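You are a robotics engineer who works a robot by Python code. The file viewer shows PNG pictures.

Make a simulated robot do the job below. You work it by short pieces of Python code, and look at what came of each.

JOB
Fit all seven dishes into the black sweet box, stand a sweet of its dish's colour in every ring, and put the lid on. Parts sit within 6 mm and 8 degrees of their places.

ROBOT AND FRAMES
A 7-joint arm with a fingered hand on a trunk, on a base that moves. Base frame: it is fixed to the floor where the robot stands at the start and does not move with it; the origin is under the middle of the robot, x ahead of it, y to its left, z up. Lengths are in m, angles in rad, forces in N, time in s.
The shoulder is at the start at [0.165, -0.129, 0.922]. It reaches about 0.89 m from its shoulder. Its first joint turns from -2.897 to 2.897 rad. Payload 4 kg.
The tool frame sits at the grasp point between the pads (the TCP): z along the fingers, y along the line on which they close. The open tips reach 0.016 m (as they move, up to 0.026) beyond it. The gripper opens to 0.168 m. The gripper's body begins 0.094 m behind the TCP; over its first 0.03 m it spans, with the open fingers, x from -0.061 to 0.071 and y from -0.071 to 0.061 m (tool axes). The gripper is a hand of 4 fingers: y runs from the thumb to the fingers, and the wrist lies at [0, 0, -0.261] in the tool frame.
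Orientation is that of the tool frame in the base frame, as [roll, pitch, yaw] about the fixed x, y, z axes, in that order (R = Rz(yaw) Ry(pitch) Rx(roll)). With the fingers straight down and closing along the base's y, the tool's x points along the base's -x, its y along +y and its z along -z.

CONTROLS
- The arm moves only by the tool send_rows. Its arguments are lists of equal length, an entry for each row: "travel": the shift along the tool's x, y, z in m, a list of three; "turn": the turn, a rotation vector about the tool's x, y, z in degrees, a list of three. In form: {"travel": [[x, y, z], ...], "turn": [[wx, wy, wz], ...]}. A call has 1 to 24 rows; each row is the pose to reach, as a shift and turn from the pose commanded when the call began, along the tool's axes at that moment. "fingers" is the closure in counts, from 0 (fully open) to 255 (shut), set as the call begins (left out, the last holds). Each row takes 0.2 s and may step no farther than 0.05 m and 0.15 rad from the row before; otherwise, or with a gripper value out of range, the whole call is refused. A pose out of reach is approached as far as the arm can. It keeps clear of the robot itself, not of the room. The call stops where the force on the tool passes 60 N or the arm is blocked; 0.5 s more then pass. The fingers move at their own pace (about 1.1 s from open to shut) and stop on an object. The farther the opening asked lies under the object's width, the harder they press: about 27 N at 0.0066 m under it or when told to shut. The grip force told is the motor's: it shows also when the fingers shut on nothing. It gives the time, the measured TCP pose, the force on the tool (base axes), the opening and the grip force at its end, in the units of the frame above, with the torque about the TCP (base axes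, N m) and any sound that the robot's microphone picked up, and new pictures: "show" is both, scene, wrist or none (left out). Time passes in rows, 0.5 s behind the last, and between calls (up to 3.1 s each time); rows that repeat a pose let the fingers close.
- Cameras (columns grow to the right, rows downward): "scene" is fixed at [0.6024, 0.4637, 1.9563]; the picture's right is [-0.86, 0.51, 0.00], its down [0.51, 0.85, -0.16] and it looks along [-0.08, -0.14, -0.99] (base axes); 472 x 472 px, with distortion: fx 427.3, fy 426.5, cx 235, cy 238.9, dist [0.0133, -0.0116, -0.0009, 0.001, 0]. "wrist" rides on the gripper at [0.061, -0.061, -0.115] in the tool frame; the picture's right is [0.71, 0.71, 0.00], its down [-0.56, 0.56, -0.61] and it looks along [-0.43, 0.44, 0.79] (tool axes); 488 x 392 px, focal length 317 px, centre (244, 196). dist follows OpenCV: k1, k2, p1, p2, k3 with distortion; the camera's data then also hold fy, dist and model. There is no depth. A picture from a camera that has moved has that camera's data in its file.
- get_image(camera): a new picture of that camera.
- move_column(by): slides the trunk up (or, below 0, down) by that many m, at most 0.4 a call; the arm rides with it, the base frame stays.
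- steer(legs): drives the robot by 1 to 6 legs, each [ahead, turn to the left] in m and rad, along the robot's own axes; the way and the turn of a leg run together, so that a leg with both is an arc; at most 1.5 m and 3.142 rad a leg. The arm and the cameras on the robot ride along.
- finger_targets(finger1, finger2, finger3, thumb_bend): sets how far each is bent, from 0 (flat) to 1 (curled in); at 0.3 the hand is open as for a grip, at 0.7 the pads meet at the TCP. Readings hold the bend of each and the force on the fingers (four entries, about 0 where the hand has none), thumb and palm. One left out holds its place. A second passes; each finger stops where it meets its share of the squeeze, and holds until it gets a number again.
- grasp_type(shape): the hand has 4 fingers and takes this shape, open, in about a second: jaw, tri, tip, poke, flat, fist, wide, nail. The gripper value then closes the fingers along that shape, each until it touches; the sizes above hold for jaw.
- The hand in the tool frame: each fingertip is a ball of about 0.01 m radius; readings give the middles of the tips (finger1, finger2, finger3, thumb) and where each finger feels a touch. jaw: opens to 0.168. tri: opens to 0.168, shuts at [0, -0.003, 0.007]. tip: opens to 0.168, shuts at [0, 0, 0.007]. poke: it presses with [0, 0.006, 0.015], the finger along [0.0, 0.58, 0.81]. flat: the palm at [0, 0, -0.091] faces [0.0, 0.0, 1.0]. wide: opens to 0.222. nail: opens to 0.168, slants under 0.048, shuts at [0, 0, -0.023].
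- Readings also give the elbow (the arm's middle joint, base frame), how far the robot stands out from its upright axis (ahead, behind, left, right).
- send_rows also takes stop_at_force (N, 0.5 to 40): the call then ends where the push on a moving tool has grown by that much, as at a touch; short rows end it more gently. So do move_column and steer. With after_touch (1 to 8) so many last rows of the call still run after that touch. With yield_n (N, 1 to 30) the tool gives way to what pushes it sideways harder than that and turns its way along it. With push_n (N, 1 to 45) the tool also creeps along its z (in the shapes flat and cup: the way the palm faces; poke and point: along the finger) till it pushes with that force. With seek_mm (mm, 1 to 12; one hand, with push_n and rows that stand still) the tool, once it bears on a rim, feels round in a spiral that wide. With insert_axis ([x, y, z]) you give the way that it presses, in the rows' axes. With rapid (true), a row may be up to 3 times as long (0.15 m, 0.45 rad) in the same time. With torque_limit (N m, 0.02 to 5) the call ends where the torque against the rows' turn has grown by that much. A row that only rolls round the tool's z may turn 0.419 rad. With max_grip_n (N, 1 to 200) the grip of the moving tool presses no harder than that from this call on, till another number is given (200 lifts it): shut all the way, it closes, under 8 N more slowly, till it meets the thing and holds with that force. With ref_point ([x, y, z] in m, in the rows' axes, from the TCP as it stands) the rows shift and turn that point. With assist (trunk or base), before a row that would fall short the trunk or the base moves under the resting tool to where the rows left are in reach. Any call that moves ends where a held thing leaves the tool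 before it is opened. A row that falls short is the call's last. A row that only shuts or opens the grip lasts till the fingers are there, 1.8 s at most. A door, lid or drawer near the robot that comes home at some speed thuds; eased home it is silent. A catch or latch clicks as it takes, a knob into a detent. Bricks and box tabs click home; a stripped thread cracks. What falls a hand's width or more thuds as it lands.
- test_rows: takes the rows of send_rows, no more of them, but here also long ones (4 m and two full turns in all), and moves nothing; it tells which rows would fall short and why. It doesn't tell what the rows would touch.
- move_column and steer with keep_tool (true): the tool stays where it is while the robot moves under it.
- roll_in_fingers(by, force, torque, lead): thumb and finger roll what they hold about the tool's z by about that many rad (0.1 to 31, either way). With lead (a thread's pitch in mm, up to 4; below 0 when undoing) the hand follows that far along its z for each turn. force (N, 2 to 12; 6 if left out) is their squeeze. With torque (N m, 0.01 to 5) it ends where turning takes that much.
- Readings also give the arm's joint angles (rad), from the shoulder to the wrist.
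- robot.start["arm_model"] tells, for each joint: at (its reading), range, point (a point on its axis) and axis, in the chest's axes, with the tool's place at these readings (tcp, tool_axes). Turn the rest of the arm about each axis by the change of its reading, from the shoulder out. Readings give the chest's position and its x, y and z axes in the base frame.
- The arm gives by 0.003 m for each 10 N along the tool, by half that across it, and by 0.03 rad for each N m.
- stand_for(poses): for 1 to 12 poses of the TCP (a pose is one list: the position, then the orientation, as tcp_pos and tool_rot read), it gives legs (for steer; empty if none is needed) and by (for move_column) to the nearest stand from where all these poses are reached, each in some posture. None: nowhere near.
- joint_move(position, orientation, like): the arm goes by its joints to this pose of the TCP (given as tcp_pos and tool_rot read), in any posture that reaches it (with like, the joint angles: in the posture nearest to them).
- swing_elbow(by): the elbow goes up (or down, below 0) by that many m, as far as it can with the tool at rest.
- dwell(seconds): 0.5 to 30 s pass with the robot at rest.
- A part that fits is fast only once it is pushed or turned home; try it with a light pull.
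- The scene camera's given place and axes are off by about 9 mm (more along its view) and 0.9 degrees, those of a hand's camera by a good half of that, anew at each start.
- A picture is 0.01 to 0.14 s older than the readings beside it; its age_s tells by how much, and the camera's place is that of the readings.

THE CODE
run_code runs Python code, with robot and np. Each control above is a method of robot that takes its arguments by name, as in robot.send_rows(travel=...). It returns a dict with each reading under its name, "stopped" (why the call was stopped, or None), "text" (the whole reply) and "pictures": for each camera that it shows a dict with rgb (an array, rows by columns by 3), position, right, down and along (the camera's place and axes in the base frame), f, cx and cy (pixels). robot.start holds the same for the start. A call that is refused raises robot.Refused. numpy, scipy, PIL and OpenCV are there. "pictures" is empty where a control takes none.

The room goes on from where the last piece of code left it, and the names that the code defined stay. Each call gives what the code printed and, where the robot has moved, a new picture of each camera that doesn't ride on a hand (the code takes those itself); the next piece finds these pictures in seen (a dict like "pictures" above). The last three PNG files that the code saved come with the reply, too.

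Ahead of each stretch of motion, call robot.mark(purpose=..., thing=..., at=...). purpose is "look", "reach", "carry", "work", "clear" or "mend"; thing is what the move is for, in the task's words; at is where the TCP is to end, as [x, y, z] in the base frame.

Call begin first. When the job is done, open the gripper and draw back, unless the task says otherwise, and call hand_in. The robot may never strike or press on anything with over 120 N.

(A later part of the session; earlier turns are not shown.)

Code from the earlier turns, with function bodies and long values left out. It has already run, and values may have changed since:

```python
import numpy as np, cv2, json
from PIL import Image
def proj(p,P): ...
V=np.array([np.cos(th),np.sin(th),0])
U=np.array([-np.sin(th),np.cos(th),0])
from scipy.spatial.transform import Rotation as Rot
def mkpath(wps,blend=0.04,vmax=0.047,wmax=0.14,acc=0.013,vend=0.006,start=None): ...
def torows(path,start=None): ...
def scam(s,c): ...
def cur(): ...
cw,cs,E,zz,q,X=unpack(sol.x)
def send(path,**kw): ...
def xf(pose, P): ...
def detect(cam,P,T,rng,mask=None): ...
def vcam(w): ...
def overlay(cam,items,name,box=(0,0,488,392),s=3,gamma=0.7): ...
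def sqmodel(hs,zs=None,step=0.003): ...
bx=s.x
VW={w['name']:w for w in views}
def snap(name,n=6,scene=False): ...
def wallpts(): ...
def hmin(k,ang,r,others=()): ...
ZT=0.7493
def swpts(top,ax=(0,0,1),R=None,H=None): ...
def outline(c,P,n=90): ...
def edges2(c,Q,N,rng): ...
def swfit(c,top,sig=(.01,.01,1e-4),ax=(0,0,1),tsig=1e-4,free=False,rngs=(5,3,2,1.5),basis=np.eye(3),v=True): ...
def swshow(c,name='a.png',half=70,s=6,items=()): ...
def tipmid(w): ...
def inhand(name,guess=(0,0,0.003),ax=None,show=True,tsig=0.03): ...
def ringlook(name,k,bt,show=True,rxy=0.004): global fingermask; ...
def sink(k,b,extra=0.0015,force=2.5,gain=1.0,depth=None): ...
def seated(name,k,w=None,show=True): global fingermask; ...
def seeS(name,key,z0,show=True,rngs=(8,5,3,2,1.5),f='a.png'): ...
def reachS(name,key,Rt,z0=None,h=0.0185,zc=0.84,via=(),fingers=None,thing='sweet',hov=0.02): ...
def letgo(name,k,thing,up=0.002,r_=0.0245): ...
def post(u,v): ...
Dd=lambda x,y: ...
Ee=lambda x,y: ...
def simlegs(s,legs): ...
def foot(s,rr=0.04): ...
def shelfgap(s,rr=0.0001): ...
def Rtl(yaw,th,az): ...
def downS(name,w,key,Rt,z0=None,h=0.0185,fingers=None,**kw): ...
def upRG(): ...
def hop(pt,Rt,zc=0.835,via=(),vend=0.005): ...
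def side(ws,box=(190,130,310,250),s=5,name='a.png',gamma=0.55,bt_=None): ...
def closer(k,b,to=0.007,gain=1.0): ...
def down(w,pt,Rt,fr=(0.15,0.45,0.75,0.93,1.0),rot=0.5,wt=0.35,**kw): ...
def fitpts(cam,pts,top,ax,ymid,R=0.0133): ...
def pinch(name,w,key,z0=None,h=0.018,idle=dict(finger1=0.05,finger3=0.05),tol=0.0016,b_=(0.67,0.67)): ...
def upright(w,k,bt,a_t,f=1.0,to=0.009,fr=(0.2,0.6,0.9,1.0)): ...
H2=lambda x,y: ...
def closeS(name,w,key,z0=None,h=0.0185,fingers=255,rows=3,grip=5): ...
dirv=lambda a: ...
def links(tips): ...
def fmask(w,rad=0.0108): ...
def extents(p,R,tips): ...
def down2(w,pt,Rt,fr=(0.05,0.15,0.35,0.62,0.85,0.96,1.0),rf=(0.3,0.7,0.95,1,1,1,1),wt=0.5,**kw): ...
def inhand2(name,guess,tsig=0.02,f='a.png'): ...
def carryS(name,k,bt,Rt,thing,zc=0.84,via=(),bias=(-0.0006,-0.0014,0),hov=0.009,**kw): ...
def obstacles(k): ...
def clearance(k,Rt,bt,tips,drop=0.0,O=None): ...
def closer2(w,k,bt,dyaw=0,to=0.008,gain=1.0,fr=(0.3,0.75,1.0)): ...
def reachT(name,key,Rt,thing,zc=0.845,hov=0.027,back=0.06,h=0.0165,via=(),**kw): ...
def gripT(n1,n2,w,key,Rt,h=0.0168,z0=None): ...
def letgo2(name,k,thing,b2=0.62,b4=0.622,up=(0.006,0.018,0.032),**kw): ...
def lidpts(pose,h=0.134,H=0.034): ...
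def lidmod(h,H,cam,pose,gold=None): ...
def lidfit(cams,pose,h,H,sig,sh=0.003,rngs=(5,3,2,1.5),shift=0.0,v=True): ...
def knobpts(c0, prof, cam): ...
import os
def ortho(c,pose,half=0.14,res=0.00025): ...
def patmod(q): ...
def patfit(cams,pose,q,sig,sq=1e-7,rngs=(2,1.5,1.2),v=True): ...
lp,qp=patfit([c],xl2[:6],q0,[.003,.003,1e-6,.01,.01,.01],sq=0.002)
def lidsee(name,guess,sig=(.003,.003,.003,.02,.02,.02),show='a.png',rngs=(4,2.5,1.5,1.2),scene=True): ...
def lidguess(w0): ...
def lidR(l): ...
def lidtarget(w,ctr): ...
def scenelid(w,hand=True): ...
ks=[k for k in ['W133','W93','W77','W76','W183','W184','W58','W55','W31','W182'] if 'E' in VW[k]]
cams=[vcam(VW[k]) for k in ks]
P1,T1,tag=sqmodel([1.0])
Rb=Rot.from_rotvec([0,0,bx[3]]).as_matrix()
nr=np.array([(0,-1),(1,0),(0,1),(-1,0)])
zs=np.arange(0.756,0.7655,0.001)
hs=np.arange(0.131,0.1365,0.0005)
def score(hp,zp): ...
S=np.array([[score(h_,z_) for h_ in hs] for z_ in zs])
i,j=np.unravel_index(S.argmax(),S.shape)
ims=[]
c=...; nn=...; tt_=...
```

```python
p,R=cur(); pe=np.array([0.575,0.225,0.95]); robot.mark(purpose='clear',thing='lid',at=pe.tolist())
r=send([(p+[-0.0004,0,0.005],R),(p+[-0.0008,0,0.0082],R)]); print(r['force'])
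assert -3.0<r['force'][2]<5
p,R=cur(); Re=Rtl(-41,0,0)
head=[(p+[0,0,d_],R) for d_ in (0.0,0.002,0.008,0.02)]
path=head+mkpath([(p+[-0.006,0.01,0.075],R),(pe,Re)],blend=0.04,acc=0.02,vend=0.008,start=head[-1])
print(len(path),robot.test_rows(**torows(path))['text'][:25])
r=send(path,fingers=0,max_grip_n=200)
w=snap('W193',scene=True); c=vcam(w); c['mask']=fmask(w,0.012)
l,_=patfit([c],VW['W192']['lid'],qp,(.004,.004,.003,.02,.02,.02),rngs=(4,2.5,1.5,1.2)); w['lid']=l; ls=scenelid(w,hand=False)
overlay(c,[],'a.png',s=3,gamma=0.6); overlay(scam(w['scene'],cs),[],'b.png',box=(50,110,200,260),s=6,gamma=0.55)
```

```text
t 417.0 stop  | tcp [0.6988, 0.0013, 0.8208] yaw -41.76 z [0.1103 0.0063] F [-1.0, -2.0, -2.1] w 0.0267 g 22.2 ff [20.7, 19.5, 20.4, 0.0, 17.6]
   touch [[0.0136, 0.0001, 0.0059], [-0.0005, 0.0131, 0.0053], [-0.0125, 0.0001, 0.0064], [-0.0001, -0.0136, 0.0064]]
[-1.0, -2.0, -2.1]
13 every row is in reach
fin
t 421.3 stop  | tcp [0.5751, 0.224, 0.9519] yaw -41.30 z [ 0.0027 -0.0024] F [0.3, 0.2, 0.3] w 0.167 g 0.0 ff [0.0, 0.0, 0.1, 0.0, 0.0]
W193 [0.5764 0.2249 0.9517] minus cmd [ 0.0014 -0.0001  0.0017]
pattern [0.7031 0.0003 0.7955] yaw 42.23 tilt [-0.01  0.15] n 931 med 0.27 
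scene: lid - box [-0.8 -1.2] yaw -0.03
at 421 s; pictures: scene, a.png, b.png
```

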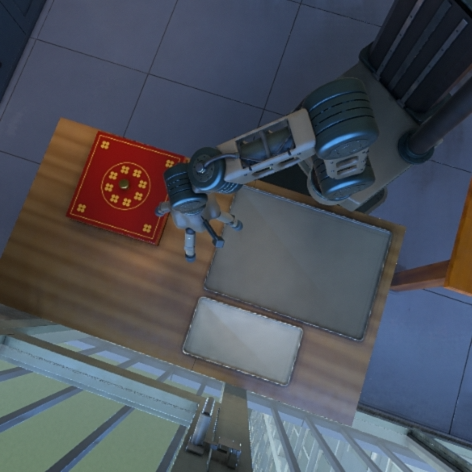

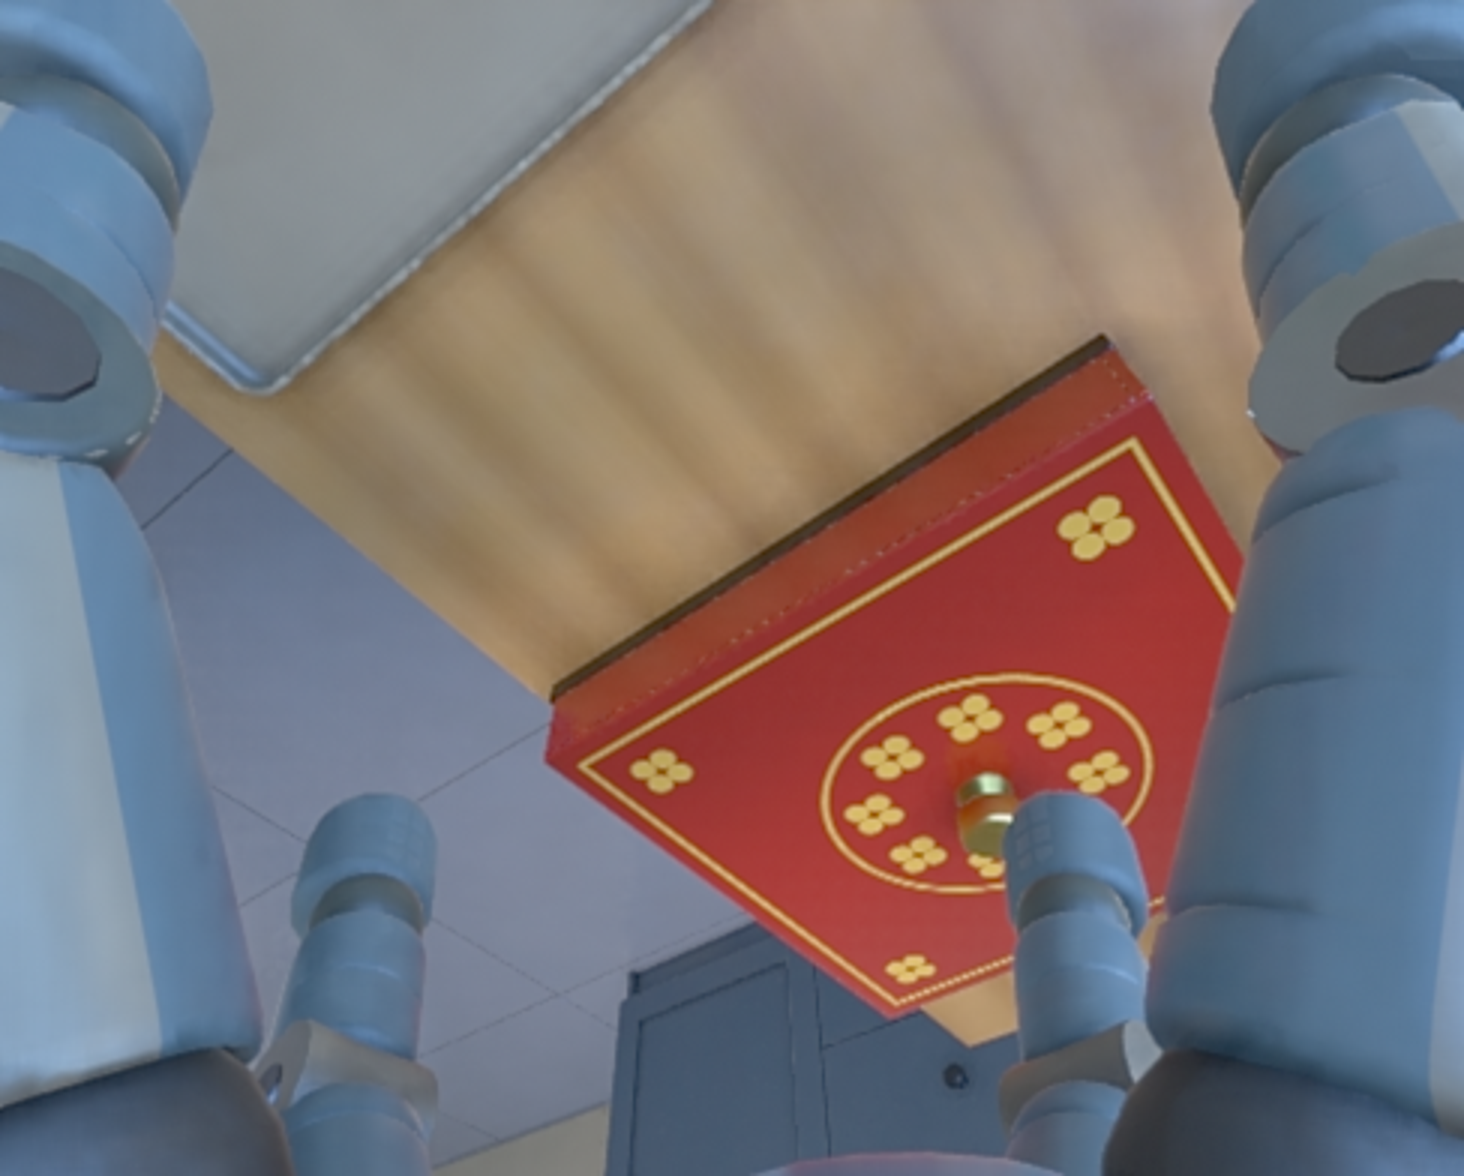

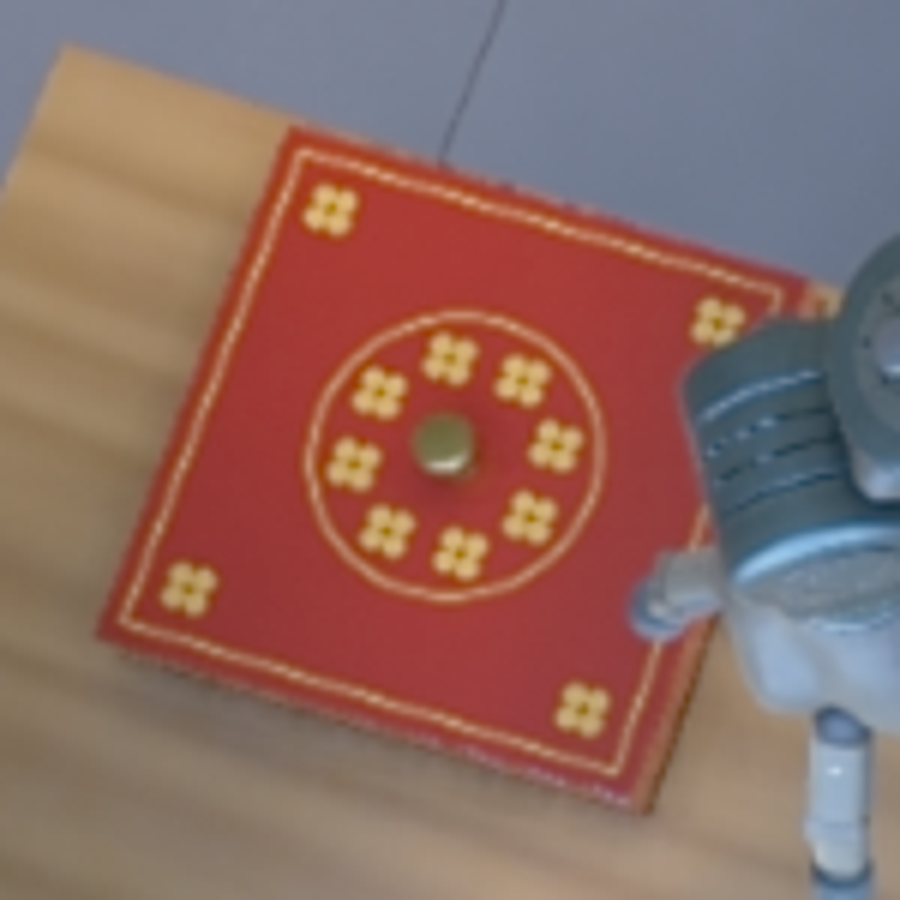

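Request:
hand_in()

```text
Handed in.
```

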